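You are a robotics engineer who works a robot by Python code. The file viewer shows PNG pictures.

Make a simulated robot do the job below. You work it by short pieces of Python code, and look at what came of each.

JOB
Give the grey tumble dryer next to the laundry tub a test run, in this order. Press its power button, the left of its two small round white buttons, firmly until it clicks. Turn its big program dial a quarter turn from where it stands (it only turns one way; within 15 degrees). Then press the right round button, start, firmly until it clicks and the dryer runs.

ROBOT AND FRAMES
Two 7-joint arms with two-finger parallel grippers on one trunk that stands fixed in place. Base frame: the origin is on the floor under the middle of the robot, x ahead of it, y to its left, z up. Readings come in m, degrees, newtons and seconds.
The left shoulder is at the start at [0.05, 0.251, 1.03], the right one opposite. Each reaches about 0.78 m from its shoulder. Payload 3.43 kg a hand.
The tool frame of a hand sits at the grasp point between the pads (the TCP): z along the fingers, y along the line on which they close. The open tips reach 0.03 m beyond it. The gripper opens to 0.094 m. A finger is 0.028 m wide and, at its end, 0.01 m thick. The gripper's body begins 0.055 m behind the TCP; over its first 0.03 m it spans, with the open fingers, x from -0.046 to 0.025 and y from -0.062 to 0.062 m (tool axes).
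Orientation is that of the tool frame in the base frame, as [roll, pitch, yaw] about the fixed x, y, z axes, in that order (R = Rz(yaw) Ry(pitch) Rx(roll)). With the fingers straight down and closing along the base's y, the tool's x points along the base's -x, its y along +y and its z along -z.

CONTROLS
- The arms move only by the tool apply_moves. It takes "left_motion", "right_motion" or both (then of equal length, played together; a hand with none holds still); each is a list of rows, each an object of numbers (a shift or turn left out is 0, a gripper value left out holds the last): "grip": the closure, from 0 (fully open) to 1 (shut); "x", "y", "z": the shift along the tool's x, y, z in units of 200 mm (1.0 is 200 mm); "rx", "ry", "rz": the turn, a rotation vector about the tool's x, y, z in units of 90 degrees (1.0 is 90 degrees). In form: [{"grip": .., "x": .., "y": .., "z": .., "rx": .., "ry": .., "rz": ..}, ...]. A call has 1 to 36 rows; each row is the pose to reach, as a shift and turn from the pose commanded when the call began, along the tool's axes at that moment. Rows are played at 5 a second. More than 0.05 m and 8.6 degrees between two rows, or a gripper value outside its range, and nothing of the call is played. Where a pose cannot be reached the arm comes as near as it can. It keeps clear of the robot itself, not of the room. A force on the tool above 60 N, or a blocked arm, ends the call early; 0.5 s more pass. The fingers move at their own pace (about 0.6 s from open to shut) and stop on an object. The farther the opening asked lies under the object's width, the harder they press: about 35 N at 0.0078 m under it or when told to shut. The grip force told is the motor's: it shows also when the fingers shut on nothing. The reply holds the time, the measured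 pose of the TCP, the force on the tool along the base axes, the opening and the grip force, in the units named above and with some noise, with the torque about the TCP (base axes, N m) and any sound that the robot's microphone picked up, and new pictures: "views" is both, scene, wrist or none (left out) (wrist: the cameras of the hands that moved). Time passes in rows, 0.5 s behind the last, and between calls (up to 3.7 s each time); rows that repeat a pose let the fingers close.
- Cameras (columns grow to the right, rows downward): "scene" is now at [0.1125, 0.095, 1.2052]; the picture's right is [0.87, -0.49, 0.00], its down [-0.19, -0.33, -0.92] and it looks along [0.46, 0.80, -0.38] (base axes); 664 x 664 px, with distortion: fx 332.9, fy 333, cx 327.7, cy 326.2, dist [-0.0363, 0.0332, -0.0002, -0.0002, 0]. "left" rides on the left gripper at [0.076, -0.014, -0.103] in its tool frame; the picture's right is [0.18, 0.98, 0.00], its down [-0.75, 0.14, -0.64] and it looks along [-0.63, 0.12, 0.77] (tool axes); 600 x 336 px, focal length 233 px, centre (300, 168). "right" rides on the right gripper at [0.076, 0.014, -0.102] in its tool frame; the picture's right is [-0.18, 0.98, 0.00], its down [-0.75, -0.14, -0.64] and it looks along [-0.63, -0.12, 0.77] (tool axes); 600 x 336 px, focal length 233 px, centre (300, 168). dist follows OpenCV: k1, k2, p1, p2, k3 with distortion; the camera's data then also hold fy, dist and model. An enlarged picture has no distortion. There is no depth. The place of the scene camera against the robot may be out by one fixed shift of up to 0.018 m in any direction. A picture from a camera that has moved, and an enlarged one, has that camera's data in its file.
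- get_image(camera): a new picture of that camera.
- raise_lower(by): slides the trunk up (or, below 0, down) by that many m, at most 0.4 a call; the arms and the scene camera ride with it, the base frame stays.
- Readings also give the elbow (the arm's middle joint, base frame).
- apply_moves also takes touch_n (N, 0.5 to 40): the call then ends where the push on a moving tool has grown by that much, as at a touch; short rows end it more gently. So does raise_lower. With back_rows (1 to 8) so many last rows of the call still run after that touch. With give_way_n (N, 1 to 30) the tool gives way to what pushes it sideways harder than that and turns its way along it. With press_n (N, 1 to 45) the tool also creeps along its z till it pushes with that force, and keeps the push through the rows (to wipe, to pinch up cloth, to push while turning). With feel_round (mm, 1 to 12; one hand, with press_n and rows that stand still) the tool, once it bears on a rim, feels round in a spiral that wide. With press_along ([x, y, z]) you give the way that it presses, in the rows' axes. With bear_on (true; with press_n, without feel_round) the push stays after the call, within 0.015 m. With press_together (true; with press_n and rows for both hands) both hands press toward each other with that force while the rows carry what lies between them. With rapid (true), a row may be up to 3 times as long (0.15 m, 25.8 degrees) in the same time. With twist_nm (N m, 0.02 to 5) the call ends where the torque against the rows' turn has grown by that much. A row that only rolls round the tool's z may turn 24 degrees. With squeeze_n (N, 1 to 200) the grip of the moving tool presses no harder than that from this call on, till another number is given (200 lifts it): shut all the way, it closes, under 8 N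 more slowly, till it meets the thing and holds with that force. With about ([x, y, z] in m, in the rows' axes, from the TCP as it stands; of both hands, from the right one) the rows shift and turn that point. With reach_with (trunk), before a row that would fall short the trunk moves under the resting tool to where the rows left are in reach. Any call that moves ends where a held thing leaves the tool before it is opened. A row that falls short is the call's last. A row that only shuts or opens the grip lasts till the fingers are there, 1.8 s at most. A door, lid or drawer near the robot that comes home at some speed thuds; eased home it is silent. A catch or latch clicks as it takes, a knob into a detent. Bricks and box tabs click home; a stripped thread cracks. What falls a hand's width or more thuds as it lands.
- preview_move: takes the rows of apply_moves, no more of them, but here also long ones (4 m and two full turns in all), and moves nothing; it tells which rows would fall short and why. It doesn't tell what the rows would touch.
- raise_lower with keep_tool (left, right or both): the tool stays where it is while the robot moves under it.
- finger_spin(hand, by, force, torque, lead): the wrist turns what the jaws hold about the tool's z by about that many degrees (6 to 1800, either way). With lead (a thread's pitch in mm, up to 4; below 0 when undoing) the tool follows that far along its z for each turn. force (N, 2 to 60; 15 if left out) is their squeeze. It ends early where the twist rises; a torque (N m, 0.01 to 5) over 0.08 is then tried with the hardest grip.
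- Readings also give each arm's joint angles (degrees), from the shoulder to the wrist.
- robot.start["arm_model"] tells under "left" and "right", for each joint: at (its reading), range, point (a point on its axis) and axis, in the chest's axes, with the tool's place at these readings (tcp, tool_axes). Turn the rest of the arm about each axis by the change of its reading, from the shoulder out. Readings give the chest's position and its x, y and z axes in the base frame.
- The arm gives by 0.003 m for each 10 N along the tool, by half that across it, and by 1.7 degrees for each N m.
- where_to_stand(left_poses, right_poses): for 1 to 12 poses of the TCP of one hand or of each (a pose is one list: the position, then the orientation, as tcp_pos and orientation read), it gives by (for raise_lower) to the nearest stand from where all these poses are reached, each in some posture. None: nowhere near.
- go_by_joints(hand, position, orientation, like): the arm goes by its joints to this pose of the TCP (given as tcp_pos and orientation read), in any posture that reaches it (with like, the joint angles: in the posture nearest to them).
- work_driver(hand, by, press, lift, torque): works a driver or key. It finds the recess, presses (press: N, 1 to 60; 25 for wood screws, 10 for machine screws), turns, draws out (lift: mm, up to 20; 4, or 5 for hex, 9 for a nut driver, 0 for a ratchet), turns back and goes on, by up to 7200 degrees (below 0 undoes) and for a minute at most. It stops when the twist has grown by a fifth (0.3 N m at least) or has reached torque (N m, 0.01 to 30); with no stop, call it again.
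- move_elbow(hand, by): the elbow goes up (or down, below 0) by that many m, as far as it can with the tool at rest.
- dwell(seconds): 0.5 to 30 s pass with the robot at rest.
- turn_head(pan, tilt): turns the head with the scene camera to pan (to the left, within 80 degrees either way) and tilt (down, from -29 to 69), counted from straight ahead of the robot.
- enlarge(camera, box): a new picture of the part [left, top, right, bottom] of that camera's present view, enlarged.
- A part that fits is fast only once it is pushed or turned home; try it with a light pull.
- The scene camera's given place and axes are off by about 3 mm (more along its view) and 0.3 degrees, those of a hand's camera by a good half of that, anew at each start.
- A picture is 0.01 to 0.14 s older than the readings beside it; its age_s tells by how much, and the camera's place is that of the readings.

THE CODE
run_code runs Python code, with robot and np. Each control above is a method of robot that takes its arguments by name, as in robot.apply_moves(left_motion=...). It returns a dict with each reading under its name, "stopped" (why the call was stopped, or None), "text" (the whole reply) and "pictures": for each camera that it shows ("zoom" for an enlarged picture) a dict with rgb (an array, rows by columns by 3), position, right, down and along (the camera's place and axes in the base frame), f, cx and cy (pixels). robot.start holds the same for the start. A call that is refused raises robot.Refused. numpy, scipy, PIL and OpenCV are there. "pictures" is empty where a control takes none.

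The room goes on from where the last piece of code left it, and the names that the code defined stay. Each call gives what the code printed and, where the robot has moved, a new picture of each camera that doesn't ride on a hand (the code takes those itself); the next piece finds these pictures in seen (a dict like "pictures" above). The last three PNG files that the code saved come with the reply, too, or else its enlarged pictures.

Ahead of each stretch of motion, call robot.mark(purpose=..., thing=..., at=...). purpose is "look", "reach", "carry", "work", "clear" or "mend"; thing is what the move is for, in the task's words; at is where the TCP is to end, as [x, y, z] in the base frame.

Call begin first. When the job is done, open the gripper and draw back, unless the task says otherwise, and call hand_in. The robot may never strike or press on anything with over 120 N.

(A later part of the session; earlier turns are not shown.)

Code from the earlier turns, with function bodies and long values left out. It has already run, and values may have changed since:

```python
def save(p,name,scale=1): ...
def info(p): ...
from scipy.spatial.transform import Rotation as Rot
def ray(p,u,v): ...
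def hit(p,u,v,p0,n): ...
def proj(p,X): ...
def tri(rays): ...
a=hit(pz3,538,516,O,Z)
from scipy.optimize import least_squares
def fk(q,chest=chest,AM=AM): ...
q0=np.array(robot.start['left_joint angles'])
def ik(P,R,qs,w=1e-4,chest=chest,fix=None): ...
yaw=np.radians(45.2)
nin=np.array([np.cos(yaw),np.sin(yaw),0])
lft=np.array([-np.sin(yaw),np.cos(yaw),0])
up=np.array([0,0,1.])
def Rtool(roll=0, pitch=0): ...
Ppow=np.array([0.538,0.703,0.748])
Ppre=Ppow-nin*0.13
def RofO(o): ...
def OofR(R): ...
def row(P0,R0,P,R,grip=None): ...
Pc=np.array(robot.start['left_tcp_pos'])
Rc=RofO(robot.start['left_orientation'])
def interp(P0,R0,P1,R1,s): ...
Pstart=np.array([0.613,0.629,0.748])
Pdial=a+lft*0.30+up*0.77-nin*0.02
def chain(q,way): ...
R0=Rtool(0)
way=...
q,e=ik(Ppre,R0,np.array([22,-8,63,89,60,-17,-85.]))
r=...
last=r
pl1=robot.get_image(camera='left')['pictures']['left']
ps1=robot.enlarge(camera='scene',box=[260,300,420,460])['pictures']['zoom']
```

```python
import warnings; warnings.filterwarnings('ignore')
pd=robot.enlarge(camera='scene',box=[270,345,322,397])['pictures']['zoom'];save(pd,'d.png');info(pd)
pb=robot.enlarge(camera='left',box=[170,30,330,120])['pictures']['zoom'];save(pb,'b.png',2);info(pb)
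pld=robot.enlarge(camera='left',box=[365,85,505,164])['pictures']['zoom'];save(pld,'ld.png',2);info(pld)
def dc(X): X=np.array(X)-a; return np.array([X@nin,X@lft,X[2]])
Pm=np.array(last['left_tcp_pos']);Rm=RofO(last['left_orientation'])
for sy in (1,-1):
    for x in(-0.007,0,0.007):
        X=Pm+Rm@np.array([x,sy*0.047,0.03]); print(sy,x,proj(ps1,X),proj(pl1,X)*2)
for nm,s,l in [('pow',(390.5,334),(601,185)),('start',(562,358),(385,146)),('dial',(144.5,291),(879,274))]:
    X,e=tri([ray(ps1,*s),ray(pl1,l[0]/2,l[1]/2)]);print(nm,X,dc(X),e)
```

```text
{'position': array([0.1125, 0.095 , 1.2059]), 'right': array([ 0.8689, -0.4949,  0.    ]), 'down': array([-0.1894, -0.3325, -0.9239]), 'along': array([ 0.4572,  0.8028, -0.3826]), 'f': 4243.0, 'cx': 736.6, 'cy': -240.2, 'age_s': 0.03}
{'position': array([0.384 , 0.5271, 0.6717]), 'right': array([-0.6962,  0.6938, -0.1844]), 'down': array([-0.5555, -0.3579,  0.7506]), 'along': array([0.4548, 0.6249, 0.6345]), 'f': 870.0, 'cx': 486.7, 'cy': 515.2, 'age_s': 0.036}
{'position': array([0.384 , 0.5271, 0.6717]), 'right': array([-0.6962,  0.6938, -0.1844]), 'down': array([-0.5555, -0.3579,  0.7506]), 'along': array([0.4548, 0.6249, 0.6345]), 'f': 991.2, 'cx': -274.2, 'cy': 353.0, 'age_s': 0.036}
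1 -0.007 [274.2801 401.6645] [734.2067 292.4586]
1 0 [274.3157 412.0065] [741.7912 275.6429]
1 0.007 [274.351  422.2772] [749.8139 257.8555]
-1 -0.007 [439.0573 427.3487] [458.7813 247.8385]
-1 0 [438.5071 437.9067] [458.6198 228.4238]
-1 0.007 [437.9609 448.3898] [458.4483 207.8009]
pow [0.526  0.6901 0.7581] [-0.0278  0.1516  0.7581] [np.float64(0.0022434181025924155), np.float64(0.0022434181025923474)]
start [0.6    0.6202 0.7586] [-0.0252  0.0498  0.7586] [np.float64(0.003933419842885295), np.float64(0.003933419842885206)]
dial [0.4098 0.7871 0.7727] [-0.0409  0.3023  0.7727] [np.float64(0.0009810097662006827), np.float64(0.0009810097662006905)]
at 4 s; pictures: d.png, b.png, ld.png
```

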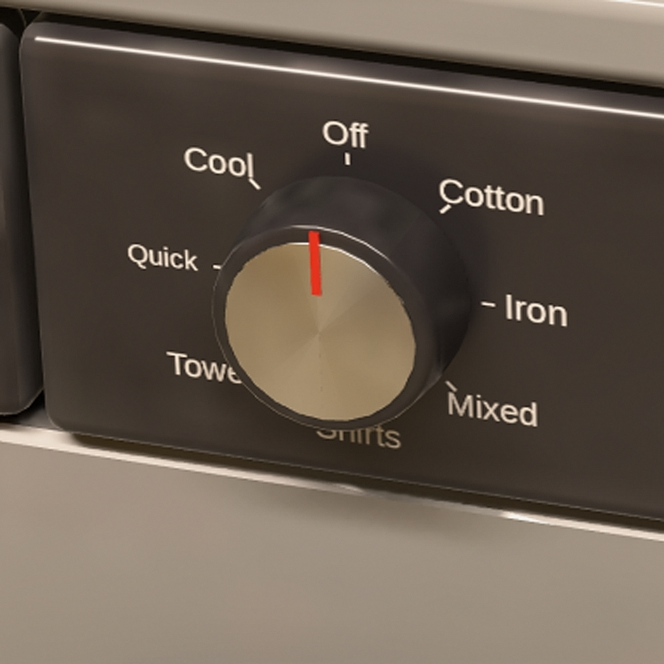

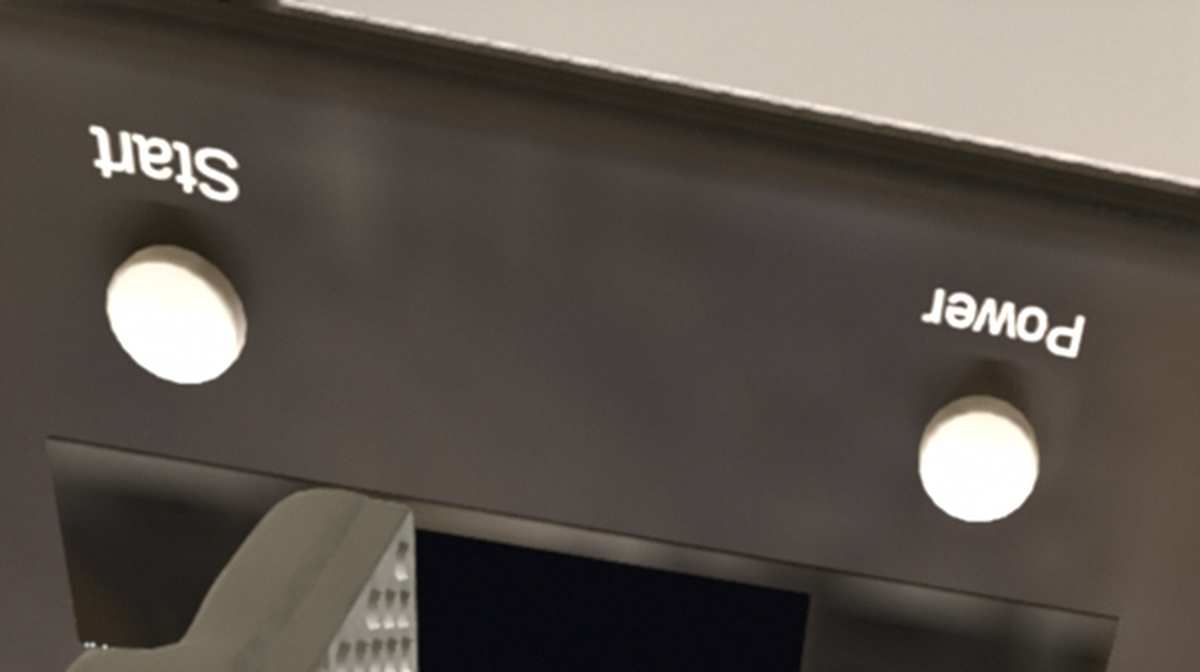

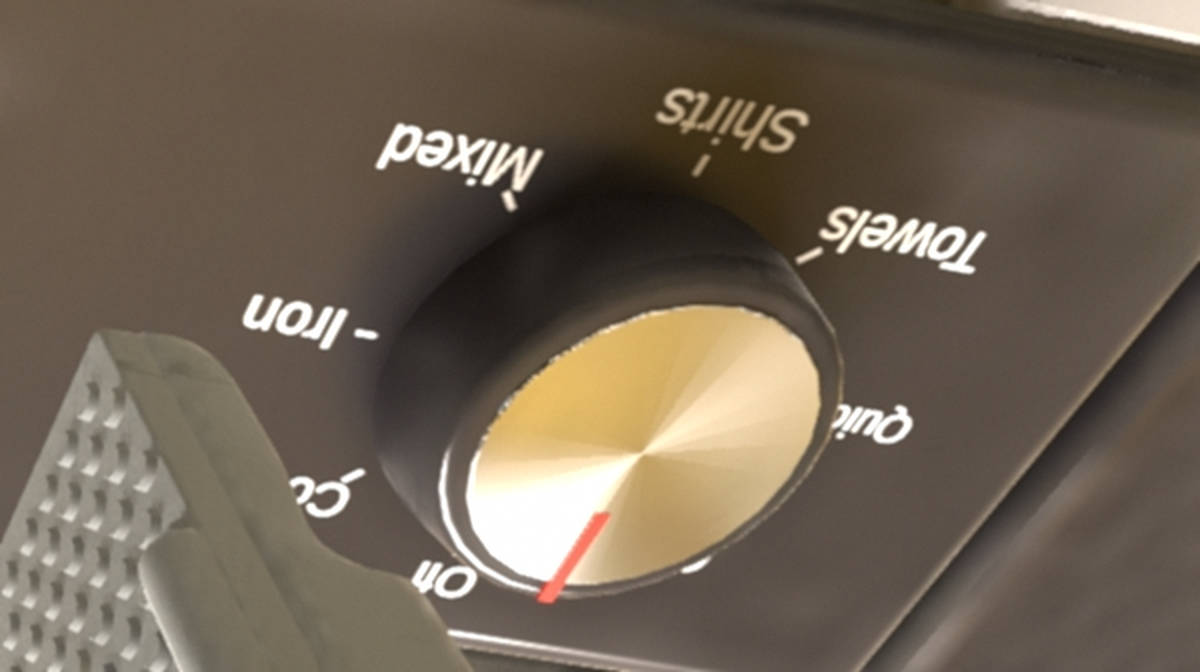

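```python
pf=robot.enlarge(camera='scene',box=[312,372,380,440])['pictures']['zoom'];save(pf,'f.png',1.5);info(pf)
pbs=robot.enlarge(camera='scene',box=[342,345,412,415])['pictures']['zoom'];save(pbs,'bs.png',1.5);info(pbs)
plf=robot.enlarge(camera='left',box=[180,70,420,205])['pictures']['zoom'];save(plf,'lf.png',2);info(plf)
```

```text
{'position': array([0.1125, 0.095 , 1.2059]), 'right': array([ 0.8689, -0.4949,  0.    ]), 'down': array([-0.1894, -0.3325, -0.9239]), 'along': array([ 0.4572,  0.8028, -0.3826]), 'f': 3227.7, 'cx': 153.3, 'cy': -444.3, 'age_s': 0.03}
{'position': array([0.1125, 0.095 , 1.2059]), 'right': array([ 0.8689, -0.4949,  0.    ]), 'down': array([-0.1894, -0.3325, -0.9239]), 'along': array([ 0.4572,  0.8028, -0.3826]), 'f': 3138.0, 'cx': -134.6, 'cy': -177.3, 'age_s': 0.03}
{'position': array([0.384 , 0.5271, 0.6717]), 'right': array([-0.6962,  0.6938, -0.1844]), 'down': array([-0.5555, -0.3579,  0.7506]), 'along': array([0.4548, 0.6249, 0.6345]), 'f': 580.0, 'cx': 300.0, 'cy': 243.9, 'age_s': 0.036}
at 4 s; pictures: f.png, bs.png, lf.png
```

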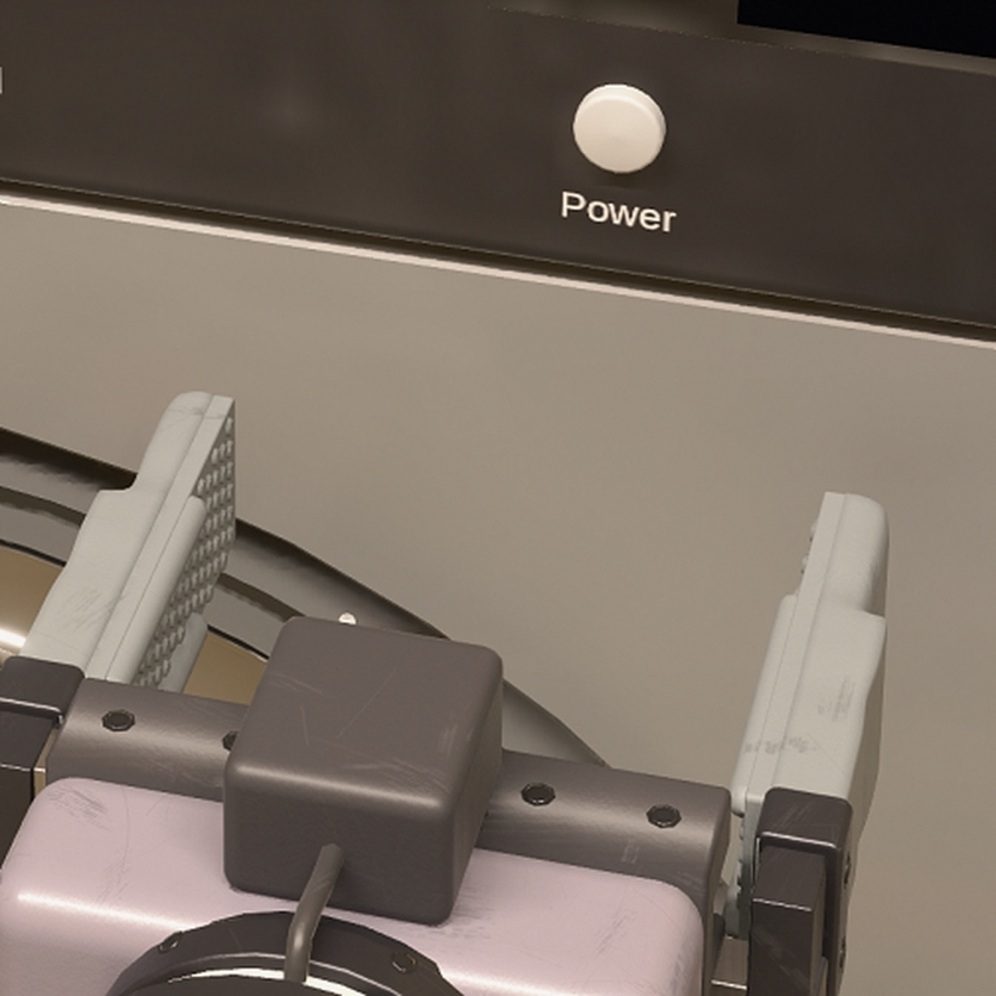

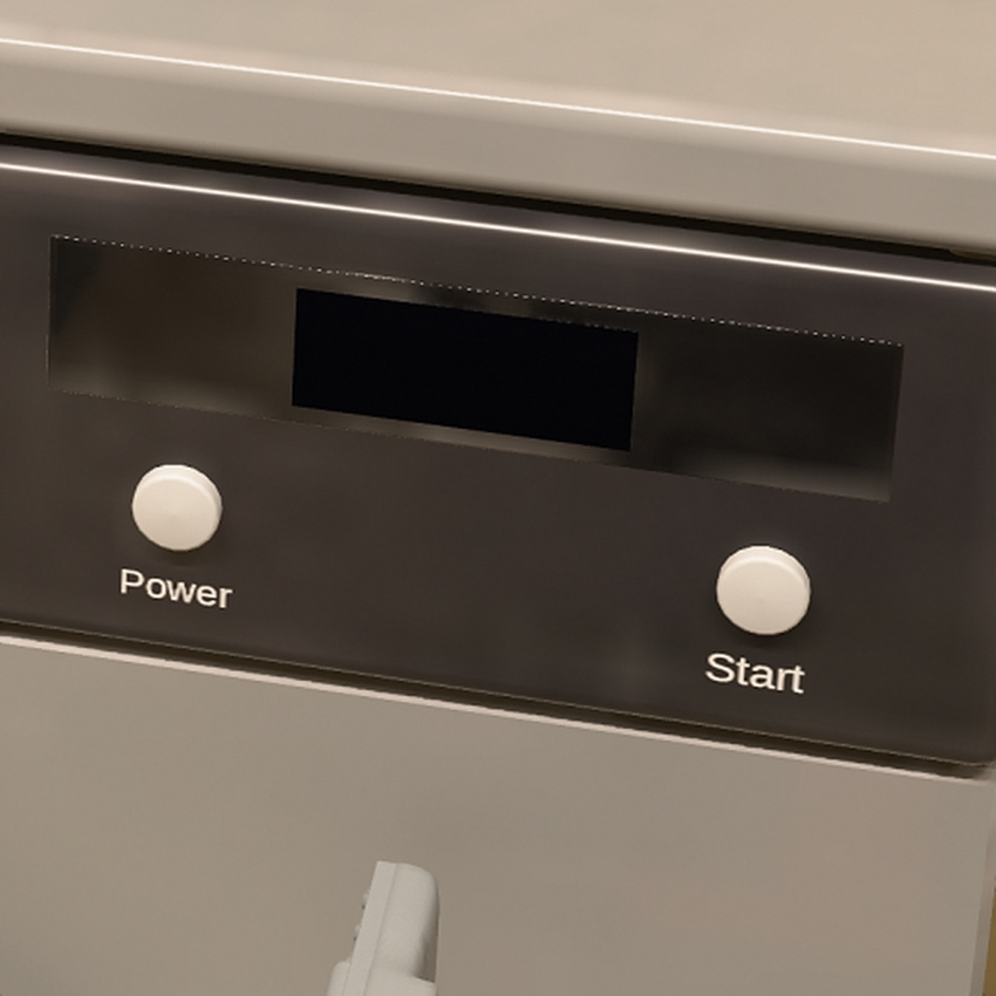

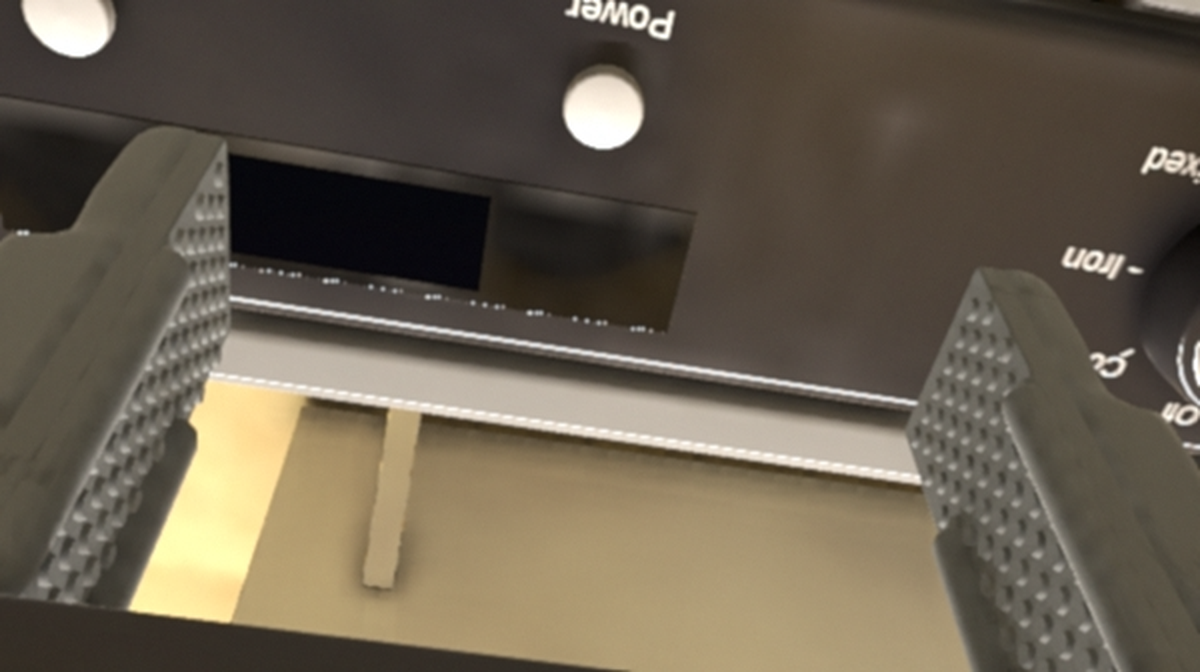

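```python
def adj(p,sh,rv):
    # shift and turn given in the camera's own axes
    M=np.stack([p['right'],p['down'],p['along']],1)
    M2=M@Rot.from_rotvec(rv).as_matrix()
    o={k:v for k,v in p.items()}
    o.update(position=p['position']+M@sh,right=M2[:,0],down=M2[:,1],along=M2[:,2]);return o
S=lambda p,u,v,s:('s',p,np.array([u,v])/s)
L=lambda p,u,v,s:('l',p,np.array([u,v])/s)
obs={
 'pow':[S(pf,618,134,1.5),L(pb,978,464,2)],
 'start':[S(pbs,763,596,1.5),L(pb,172,321,2)],
 'dial':[S(pd,319,331,1),L(pld,643,454,2)],
 'p_dispBL':[S(pbs,293,405,1.5),L(pb,809,595,2)],
 'p_dispTL':[S(pbs,297,288,1.5),L(plf,478,291,2)],
 'p_winBL':[S(pbs,48,389,1.5),L(pb,1118,617,2)],
 'p_winBR':[S(pbs,889,502,1.5),L(pb,47,437,2)],
 'p_iron':[S(pd,488,304,1),L(pld,367,334,2)],
 'p_mixed':[S(pd,451,386,1),L(pld,510,202,2)],
 'p_cotton':[S(pd,446,208,1),L(pld,353,475,2)],
 'p_P':[S(pf,564,215,1.5),L(pb,1082,316,2)],
}
names=list(obs)
X0=[tri([ray(o[1],*o[2]) for o in obs[n]])[0] for n in names]
fing=[((-1,1),S(pf,233,399,1.5)),((1,1),S(pf,235,530,1.5)),((-1,-1),S(pf,825,492,1.5)),
      ((1,-1),L(plf,227,139,2)),((1,1),L(plf,978,268,2)),((-1,1),L(plf,907,432,2)),((-1,-1),L(plf,230,330,2))]
def res(x):
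    cs={'s':(x[0:3],x[3:6]),'l':(x[6:9],x[9:12])};w,g,tz,pn,pyaw=x[12:17]
    r=[x[0:3]/0.009,x[3:6]/np.radians(.3),x[6:9]/0.002,x[9:12]/np.radians(.2),[(w-.013)/.002,(g-.0475)/.001,(tz-.03)/.0007,(pyaw-np.radians(45.2))/np.radians(.4)]]
    def e(o,X):
        p=adj(o[1],*cs[o[0]]);return (proj(p,X)-o[2])/p['f']/(0.0005 if o[0]=='s' else 0.002)
    for (sx,sy),o in fing: r.append(e(o,Pm+Rm@np.array([sx*w,sy*g,tz]))/1.5)
    for i,n in enumerate(names):
        X=x[17+3*i:20+3*i]
        for o in obs[n]: r.append(e(o,X))
        if n.startswith('p_'): r.append([((X-a)@np.array([np.cos(pyaw),np.sin(pyaw),0])-pn)/0.0008])
    return np.concatenate(r)
x0=np.concatenate([np.zeros(12),[.013,.047,.03,-.02,yaw],np.ravel(X0)])
s=least_squares(res,x0,x_scale=0.001);x=s.x;print(s.cost,x[:16],np.degrees(x[16]))
C=np.linalg.inv(s.jac.T@s.jac);sd=np.sqrt(np.diag(C))
PT={}
for i,n in enumerate(names): PT[n]=x[17+3*i:20+3*i];print(n,PT[n],dc(PT[n]),sd[17+3*i:20+3*i])
cs={'s':(x[0:3],x[3:6]),'l':(x[6:9],x[9:12])}
pda=adj(pd,*cs['s'])
for uv in [(212,315),(434,340),(225,320),(416,340)]: print(dc(hit(pda,*uv,PT['dial'],nin)))
for uv in [(472,295),(347,159),(216,267),(488,304),(348,177)]: print(dc(hit(pda,*uv,PT['p_iron'],nin)))
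pfa=adj(pf,*cs['s'])
for uv in [(573,130),(663,138)]: print(dc(hit(pfa,uv[0]/1.5,uv[1]/1.5,PT['pow'],nin)))
print(dc(Pm))
```

```text
4.637536543454717 [-0.0042 -0.0084  0.0026  0.0009 -0.001  -0.0018  0.0019 -0.002  -0.0004
  0.0014  0.0008  0.0019  0.0133  0.0475  0.0299 -0.0127] 45.1799050397234
pow [0.5311 0.7023 0.76  ] [-0.0156  0.1566  0.76  ] [0.001  0.0012 0.0005]
start [0.6048 0.6288 0.7604] [-0.0158  0.0525  0.7604] [0.0016 0.0009 0.0006]
dial [0.41   0.7987 0.7757] [-0.0325  0.3104  0.7757] [0.0008 0.0019 0.0007]
p_dispBL [0.547  0.6901 0.7841] [-0.0131  0.1366  0.7841] [0.0011 0.001  0.0006]
p_dispTL [0.5469 0.6903 0.8075] [-0.0129  0.1368  0.8075] [0.0011 0.001  0.0007]
p_winBL [0.5159 0.7218 0.7799] [-0.0125  0.181   0.7799] [0.0009 0.0012 0.0006]
p_winBR [0.621  0.6174 0.7806] [-0.0125  0.033   0.7806] [0.0017 0.0008 0.0007]
p_iron [0.445  0.792  0.7754] [-0.0126  0.2808  0.7754] [0.0008 0.0018 0.0006]
p_mixed [0.4389 0.7979 0.7548] [-0.0127  0.2893  0.7548] [0.0008 0.0019 0.0006]
p_cotton [0.439  0.7982 0.7964] [-0.0124  0.2895  0.7964] [0.0008 0.0018 0.0007]
p_P [0.5264 0.7115 0.7397] [-0.0124  0.1663  0.7397] [0.001  0.0012 0.0005]
[-0.0325  0.3337  0.7759]
[-0.0325  0.2857  0.7774]
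[-0.0325  0.3309  0.7751]
[-0.0325  0.2895  0.7768]
[-0.0126  0.2843  0.7771]
[-0.0126  0.3106  0.8049]
[-0.0126  0.3408  0.7752]
[-0.0126  0.2809  0.7755]
[-0.0126  0.3105  0.8008]
[-0.0156  0.1646  0.7595]
[-0.0156  0.1487  0.7605]
[-0.1399  0.1531  0.7474]
at 4 s; pictures: none, as the robot has not moved
```

```python
def ease(s): return s*s*(3-2*s)
def show(r):
    P=np.array(r['left_tcp_pos']);R=RofO(r['left_orientation']);F=np.array(r['left_wrist_force']);M=np.array(r['left_moment'])
    print('t',r['time_s'],'dc',dc(P),'rot',np.degrees(Rot.from_matrix(R0.T@R).as_rotvec()).round(1),'F',np.round([F@nin,F@lft,F[2]],1),'M',np.round([M@nin,M@lft,M[2]],2),'gap',r['left_finger_gap'],r['left_finger_force'],'q',r['left_joint angles'],'stop',r['stopped'])
    known=set(robot.start.keys())
    for k in r:
        if k not in known: print('   ',k,r[k])
fl=lambda v:[float(t) for t in v]
Pcmd,Rcmd=Ppre.copy(),R0.copy()
Ptouch=PT['pow']-nin*0.03
P1=Ptouch-nin*0.010
robot.mark(purpose='reach',thing='power button',at=fl(P1))
n=8
rows=[row(Pcmd,Rcmd,*interp(Pcmd,Rcmd,P1,R0,ease(i/n)),grip=min(1,i/4)) for i in range(1,n+1)]
r=robot.apply_moves(left_motion=rows,views='wrist');show(r);last=r;Pcmd=P1
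pl2=r['pictures']['left'];save(pl2,'l.png',2)
print(proj(adj(pl2,*cs['l']),PT['pow'])*2,proj(adj(pl2,*cs['l']),PT['start'])*2,proj(adj(pl2,*cs['l']),PT['dial'])*2,dc(P1))
ps2=robot.enlarge(camera='scene',box=[315,345,405,435])['pictures']['zoom'];save(ps2,'z.png')
pl2z=robot.enlarge(camera='left',box=[240,70,360,138])['pictures']['zoom'];save(pl2z,'lz.png',2);print(proj(adj(pl2z,*cs['l']),PT['pow'])*2)
```

```text
t 5.8 dc [-0.0562  0.1562  0.7606] rot [ 0.1 -0.2  0. ] F [-0.6 -0.7  0.5] M [-0.01  0.01  0.02] gap 0.0002 26.9 q [29.5, 7.0, 58.8, 67.7, 72.0, -11.1, -93.4] stop None
    left joints allow a turn about the tool's z of [290.0, -320.0]
[596.1229 243.4704] [269.4036 190.7524] [996.1916 370.4895] [-0.0556  0.1566  0.76  ]
[580.8393 511.1131]
at 6 s; pictures: scene, l.png, z.png, lz.png
```

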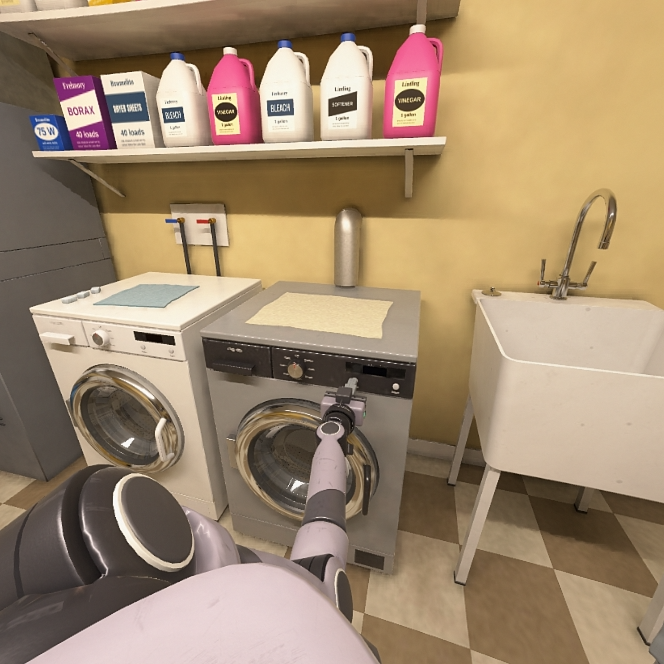

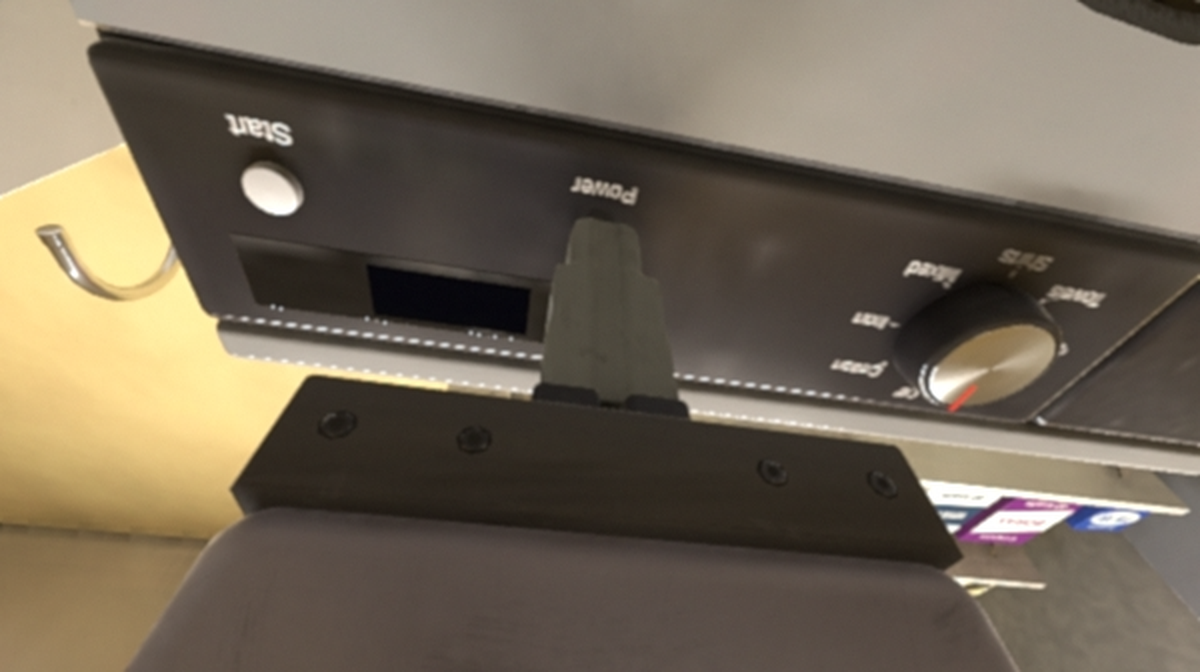

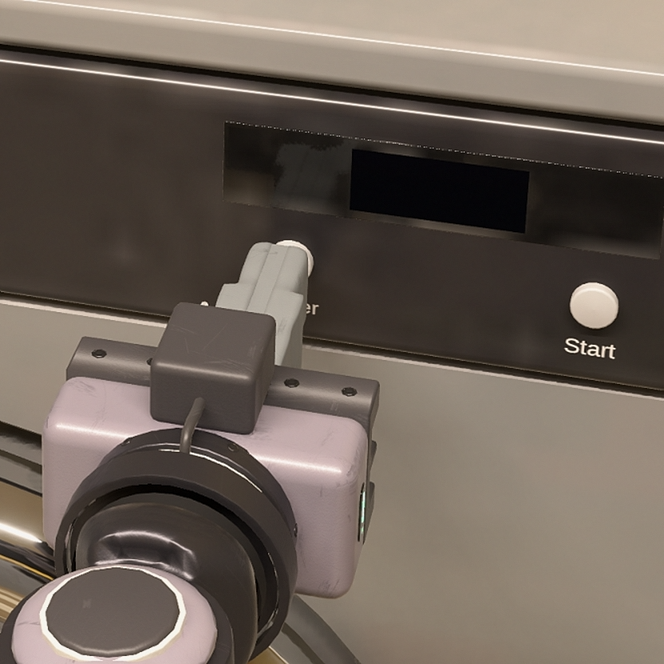

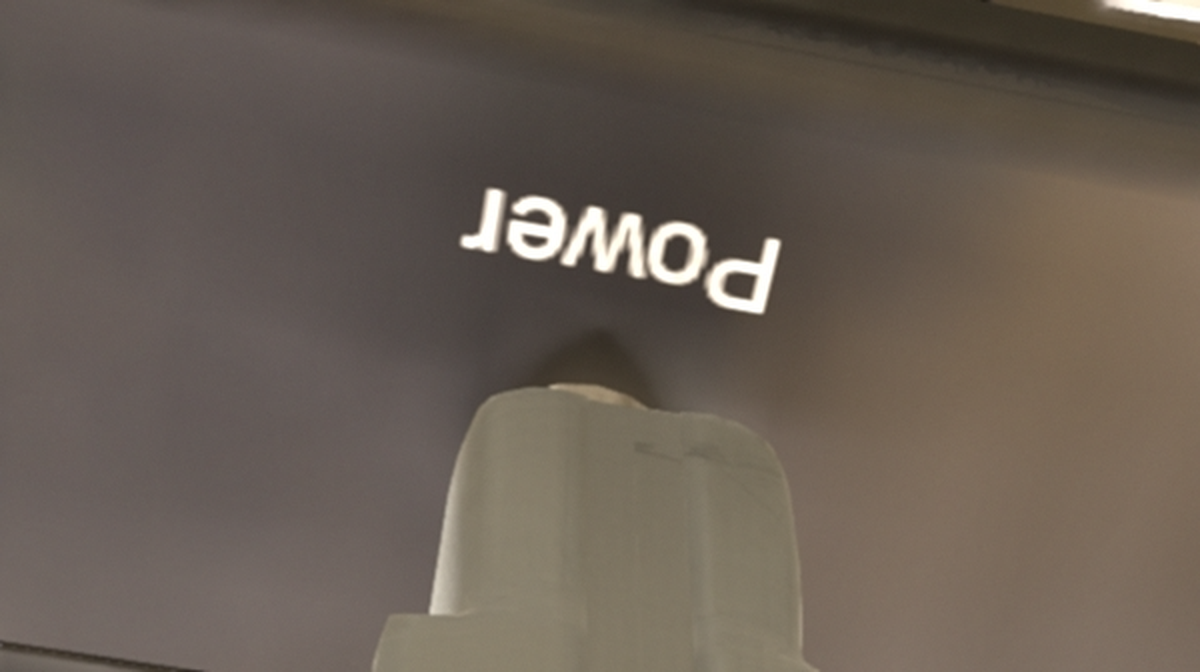

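```python
robot.mark(purpose='work',thing='power button',at=fl(Ptouch+nin*0.003))
ds=[0.003,0.006,0.008]+list(np.arange(0.0095,0.0235,0.0015))
r=robot.apply_moves(left_motion=[dict(z=float(d/0.2)) for d in ds],touch_n=14);show(r);last=r
print(r['text'])
ps3=robot.enlarge(camera='scene',box=[315,345,405,435])['pictures']['zoom'];save(ps3,'z.png')
```

```text
t 8.3 dc [-0.0442  0.1573  0.7587] rot [ 0.  -0.2 -0. ] F [-5.1  0.2  0. ] M [ 0.01  0.04 -0.02] gap 0.0002 27.8 q [29.2, 10.3, 55.5, 63.2, 82.8, -8.6, -101.2] stop stopped in row 10 (left hand): the force on the tool changed by as much as was asked; the commanded pose now lies on the row's line, as far along as the tool got
    left joints allow a turn about the tool's z of [290.0, -320.0]
    heard click
    stopped in row 10 (left hand) the force on the tool changed by as much as was asked; the commanded pose now lies on the row's line, as far along as the tool got
time_s: 8.3
left_tcp_pos: [0.5104, 0.6825, 0.7587]
left_orientation: [-4.0, 89.8, 41.2]
left_wrist_force: [-3.7, -3.5, 0.0]
left_moment: [-0.02, 0.03, -0.02]
left_finger_gap: 0.0002
left_finger_force: 27.8
left_joint angles: [29.2, 10.3, 55.5, 63.2, 82.8, -8.6, -101.2]
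left_elbow: [0.1996, 0.3199, 0.7821]
right_tcp_pos: [0.3387, 0.0415, 0.9689]
right_orientation: [-179.9, 0.0, -179.9]
right_wrist_force: [-0.5, 0.9, -0.1]
right_moment: [0.0, 0.03, 0.01]
right_finger_gap: 0.094
right_finger_force: 0.0
right_joint angles: [112.0, 3.0, -88.1, 93.5, -67.9, 91.6, -88.8]
right_elbow: [0.327, -0.2477, 1.1437]
left joints allow a turn about the tool's z of: [290.0, -320.0]
trunk travel left (down, up): [-0.247, 0.185]
chest position: [-0.0012, -0.0013, 1.0299]
chest axes: [[1.0, 0.0, 0.0003], [0.0, 1.0, 0.0003], [-0.0003, -0.0003, 1.0]]
head pan, tilt: [60.3, 22.5]
heard: click
stopped in row 10 (left hand): the force on the tool changed by as much as was asked; the commanded pose now lies on the row's line, as far along as the tool got
at 8 s; pictures: scene, z.png
```

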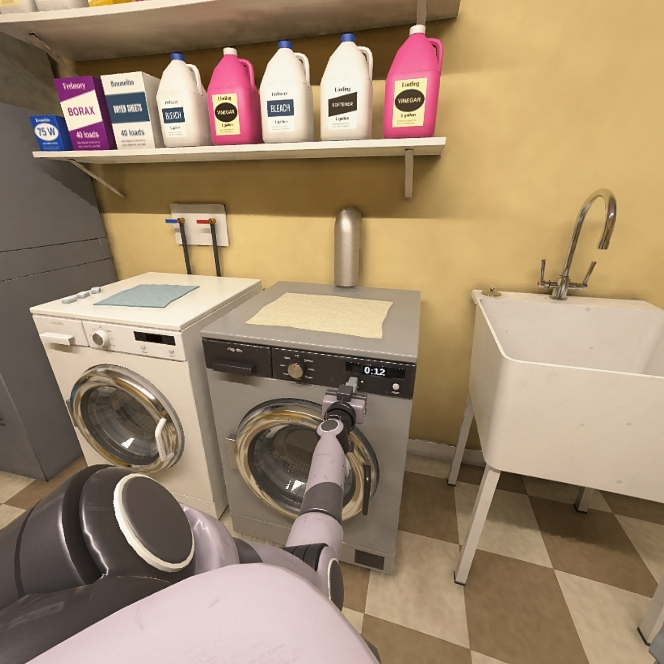

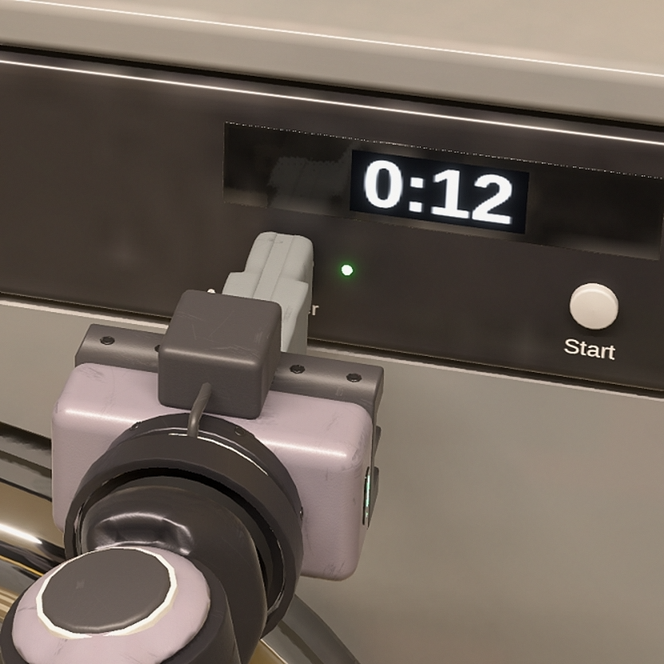

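```python
def W(d): return a+nin*d[0]+lft*d[1]+up*d[2]
def bez(Ps,s):
    Ps=[np.array(p,float) for p in Ps]
    while len(Ps)>1: Ps=[p+(q-p)*s for p,q in zip(Ps,Ps[1:])]
    return Ps[0]
dcur=dc(last['left_tcp_pos'])
Pcmd=W([dcur[0]+0.001,0.1566,0.76]);Rcmd=R0.copy()
DL,DZ=0.3104,0.7757
D1=[-0.078,DL,DZ];Rg=Rtool(-45)
ctl=[dc(Pcmd),[-0.105,0.1566,0.76],[-0.115,DL,DZ],D1]
n=13;rows=[]
for i in range(1,n+1):
    s=ease(i/n);d=bez(ctl,s)
    k=ease(np.clip((i-2)/(n-3),0,1))
    g=1+(0.2-1)*np.clip((i-3)/5,0,1)
    rows.append(row(Pcmd,Rcmd,W(d),Rtool(-45*k),grip=g));print(d,round(-45*k),round(g,2))
pv=robot.preview_move(left_motion=rows)['text'];print(pv)
if 'every row' in pv:
    robot.mark(purpose='reach',thing='program dial',at=fl(W(D1)))
    r=robot.apply_moves(left_motion=rows,views='wrist');show(r);last=r;Pcmd=W(D1);Rcmd=Rg
    pl3=r['pictures']['left'];save(pl3,'l.png',2)
    pl3z=robot.enlarge(camera='left',box=[210,60,390,161])['pictures']['zoom'];save(pl3z,'lz.png',2);print(proj(adj(pl3z,*cs['l']),PT['dial'])*2)
    ps4=robot.enlarge(camera='scene',box=[250,320,420,490])['pictures']['zoom'];save(ps4,'z.png',1.5)
```

```text
[-0.0463  0.1567  0.76  ] 0 1.0
[-0.0544  0.1584  0.7602] 0 1.0
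[-0.0654  0.1643  0.7608] -1 1.0
[-0.0772  0.1766  0.762 ] -5 0.84
[-0.0876  0.1958  0.764 ] -10 0.68
[-0.0952  0.2203  0.7665] -16 0.52
[-0.0991  0.2467  0.7692] -22 0.36
[-0.0991  0.2712  0.7717] -29 0.2
[-0.0958  0.2904  0.7737] -35 0.2
[-0.0904  0.3027  0.7749] -40 0.2
[-0.0845  0.3086  0.7755] -44 0.2
[-0.0798  0.3103  0.7757] -45 0.2
[-0.078   0.3104  0.7757] -45 0.2
every row is in reach
t 11.3 dc [-0.0773  0.3097  0.7755] rot [  0.1   0.1 -45.1] F [-0.3  1.2 -0.5] M [-0.01 -0.01  0.  ] gap 0.0749 0.1 q [31.3, 15.0, 83.3, 71.9, 59.7, -37.9, -43.9] stop None
    left joints allow a turn about the tool's z of [360.0, -270.0]
[587.9045 404.8349]
at 11 s; pictures: scene, l.png, lz.png, z.png
```

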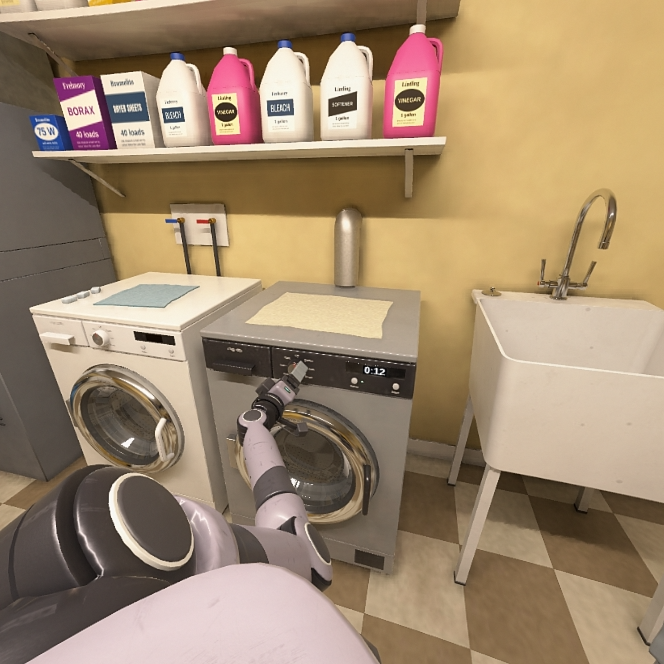

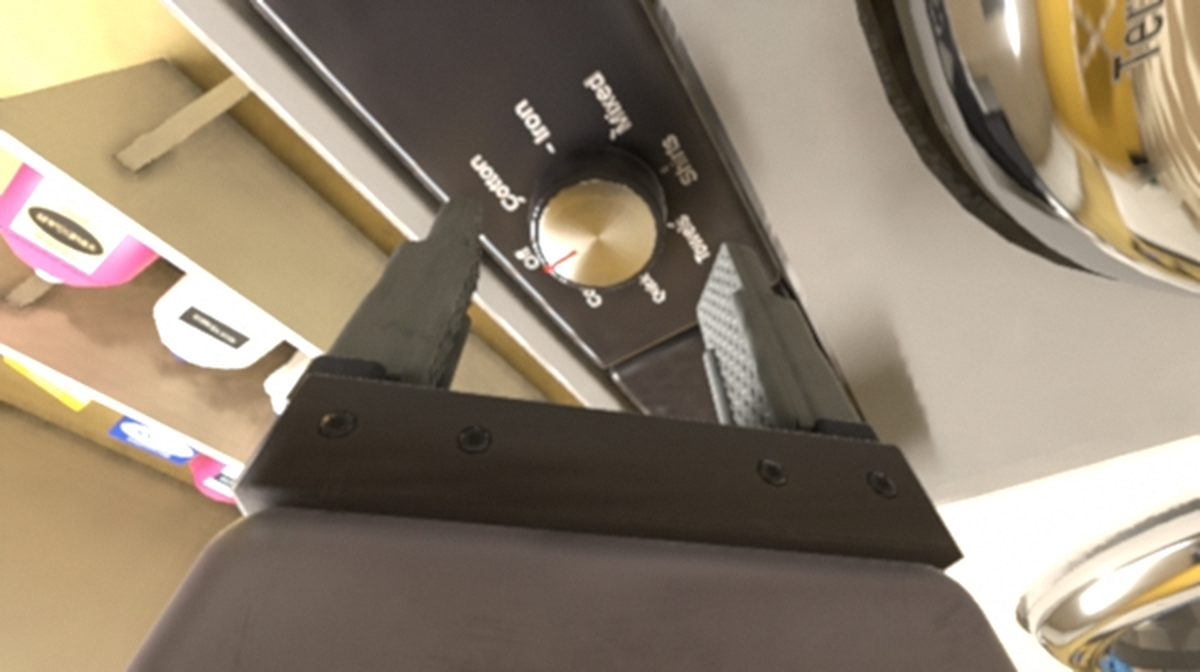

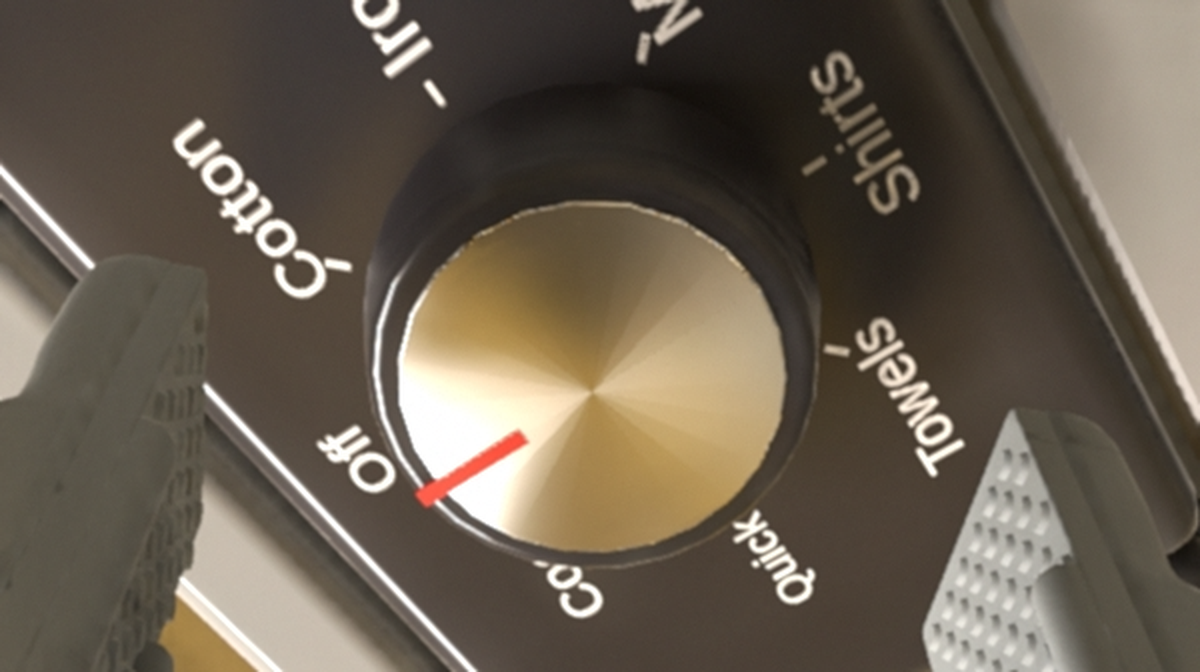

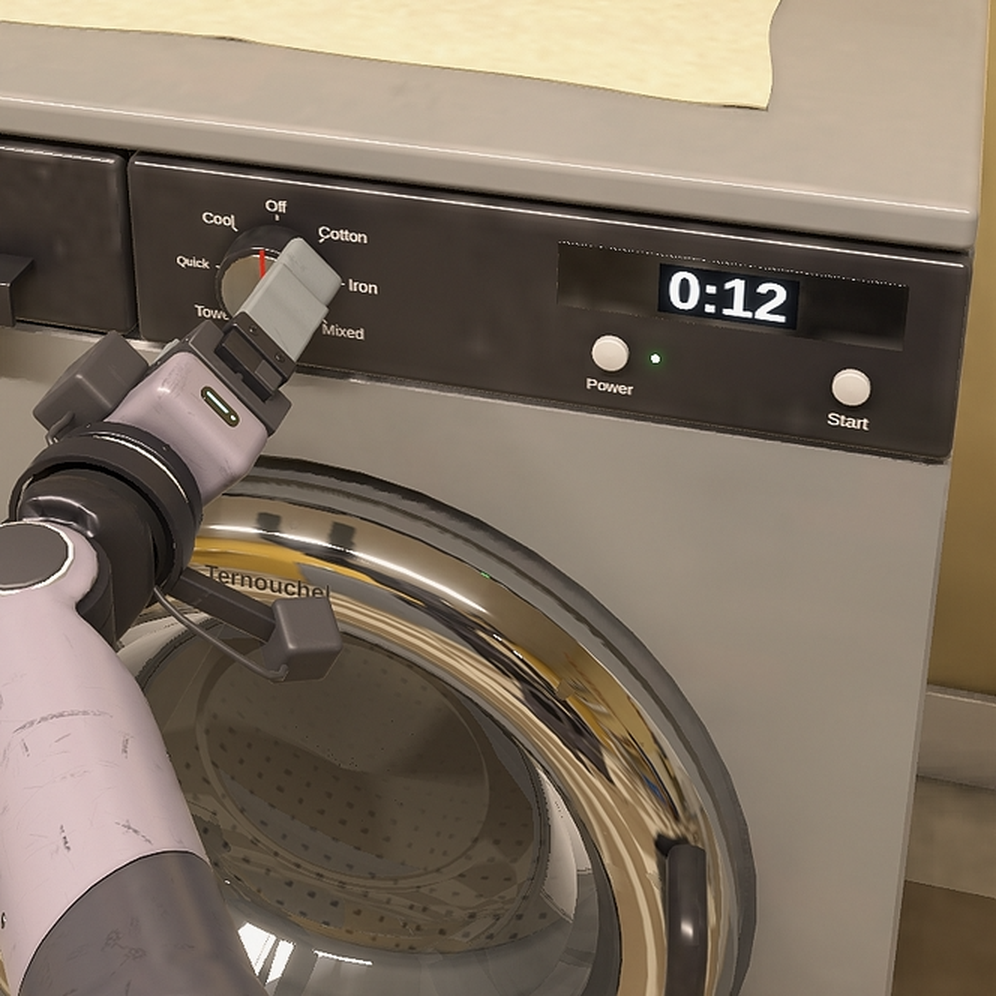

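```python
p3=adj(pl3z,*cs['l'])
X,e=tri([ray(p3,593/2,392/2),ray(adj(pld,*cs['l']),643/2,454/2),ray(pda,319,331)]);print(dc(X),e)
print(dc(hit(p3,593/2,392/2,PT['dial'],nin)))
tk=[dc(hit(p3,u/2,v/2,PT['p_iron'],nin)) for u,v in [(337,265),(435,94),(644,48),(814,166),(837,351)]];print(np.array(tk),(tk[0]+tk[4])/2)
dd=dc(X)
DL,DZ=dd[1],dd[2]
D2=[-0.0465,DL,DZ]
robot.mark(purpose='reach',thing='program dial',at=fl(W(D2)))
rows=[row(Pcmd,Rcmd,*interp(Pcmd,Rcmd,W(D2),Rg,ease(i/4))) for i in range(1,5)]
rows+=[row(Pcmd,Rcmd,W(D2),Rg,grip=1.0)]
r=robot.apply_moves(left_motion=rows,squeeze_n=25,views='wrist');show(r);last=r;Pcmd=W(D2)
save(r['pictures']['left'],'l.png',2)
ps4=robot.enlarge(camera='scene',box=[255,335,335,415])['pictures']['zoom'];save(ps4,'z.png')
```

```text
[-0.0321  0.3103  0.7752] [np.float64(0.0008843377426787417), np.float64(0.0006370997453069744), np.float64(0.00032385262937677635)]
[-0.0325  0.3095  0.7744]
[[-0.0126  0.2887  0.7952]
 [-0.0126  0.2801  0.7744]
 [-0.0126  0.2887  0.7537]
 [-0.0126  0.3093  0.7452]
 [-0.0126  0.3299  0.7537]] [-0.0126  0.3093  0.7744]
t 13.5 dc [-0.0446  0.3096  0.7765] rot [  0.1   0.1 -45. ] F [ 0.7 -1.7  0.4] M [-0.02  0.06  0.12] gap 0.051 25.0 q [34.8, 20.6, 82.8, 61.1, 62.7, -35.0, -50.8] stop None
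    left joints allow a turn about the tool's z of [130.0, -270.0]
at 14 s; pictures: scene, l.png, z.png
```

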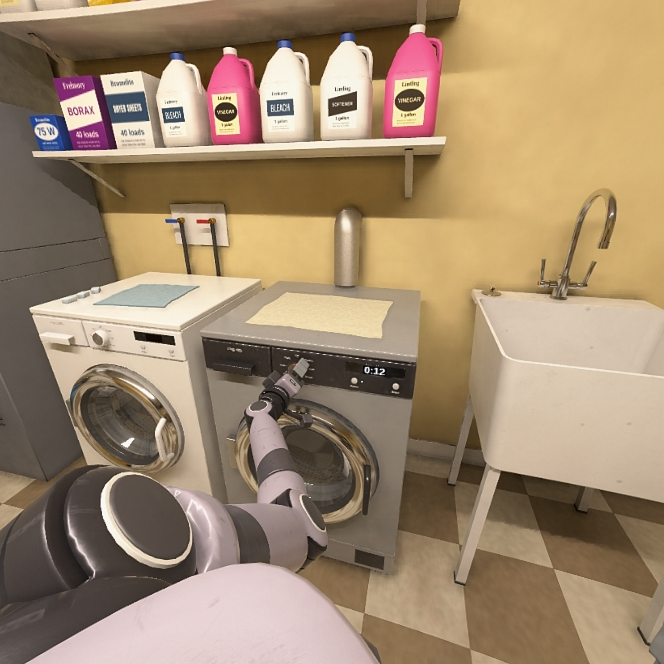

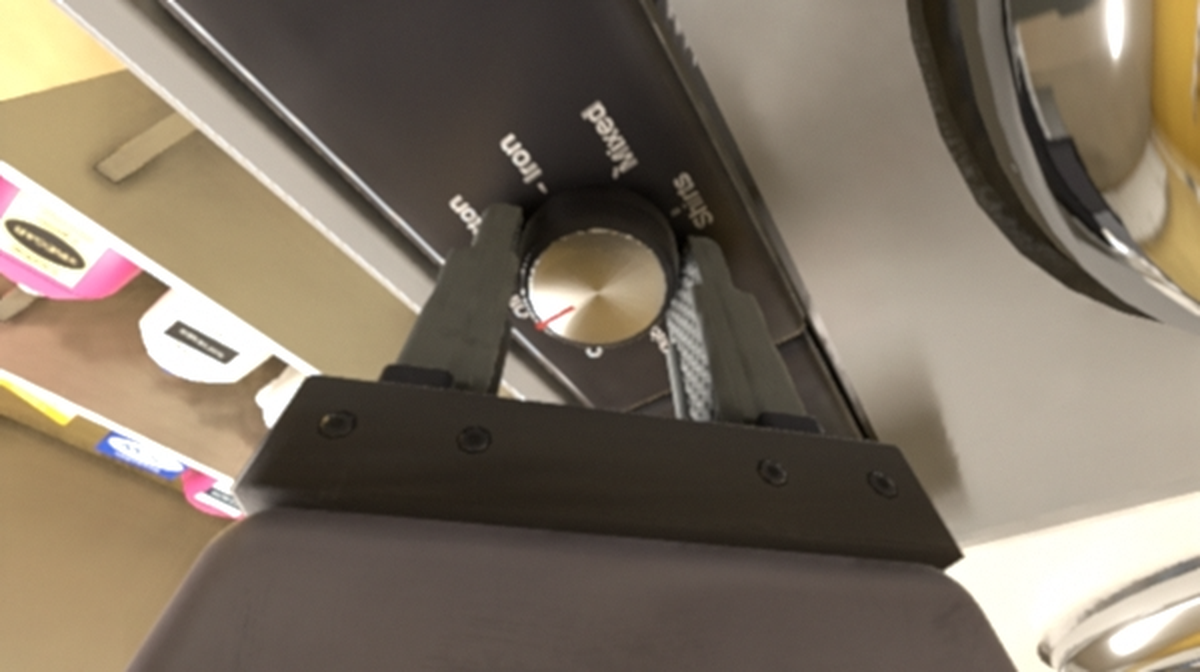

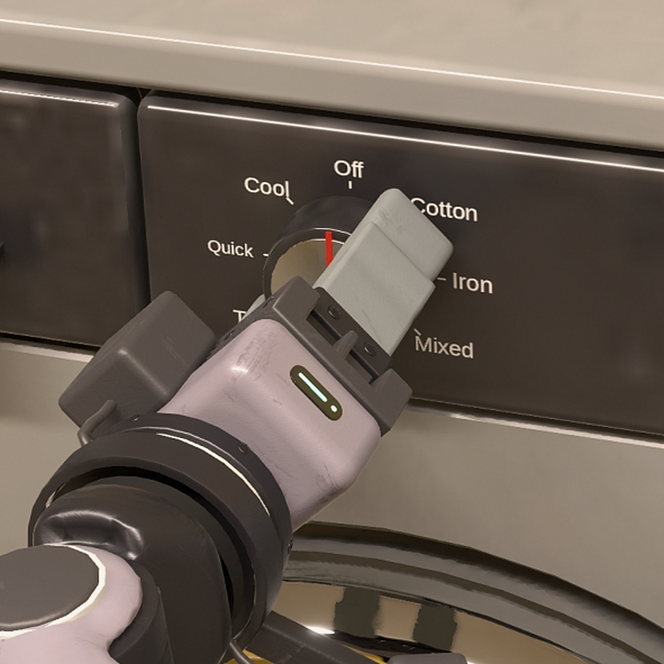

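```python
robot.mark(purpose='work',thing='program dial',at=fl(W(D2)))
angs=[2,4,6.5,10,15,22,30,38,46,54,62,70,77,83,88,90]
r=robot.apply_moves(left_motion=[dict(rz=t/90) for t in angs],twist_nm=0.45,views='wrist');show(r);last=r
save(r['pictures']['left'],'l.png',2)
ps4=robot.enlarge(camera='scene',box=[250,320,420,490])['pictures']['zoom'];save(ps4,'z.png',1.5)
```

```text
t 17.0 dc [-0.0457  0.3104  0.7754] rot [-0.1  0.2 45. ] F [ 4.3  2.4 -0.2] M [-0.03  0.13 -0.02] gap 0.051 21.3 q [21.7, 24.0, 66.0, 61.1, 75.7, -22.7, -131.0] stop None
    left joints allow a turn about the tool's z of [40.0, -360.0]
    heard click, click
at 17 s; pictures: scene, l.png, z.png
```

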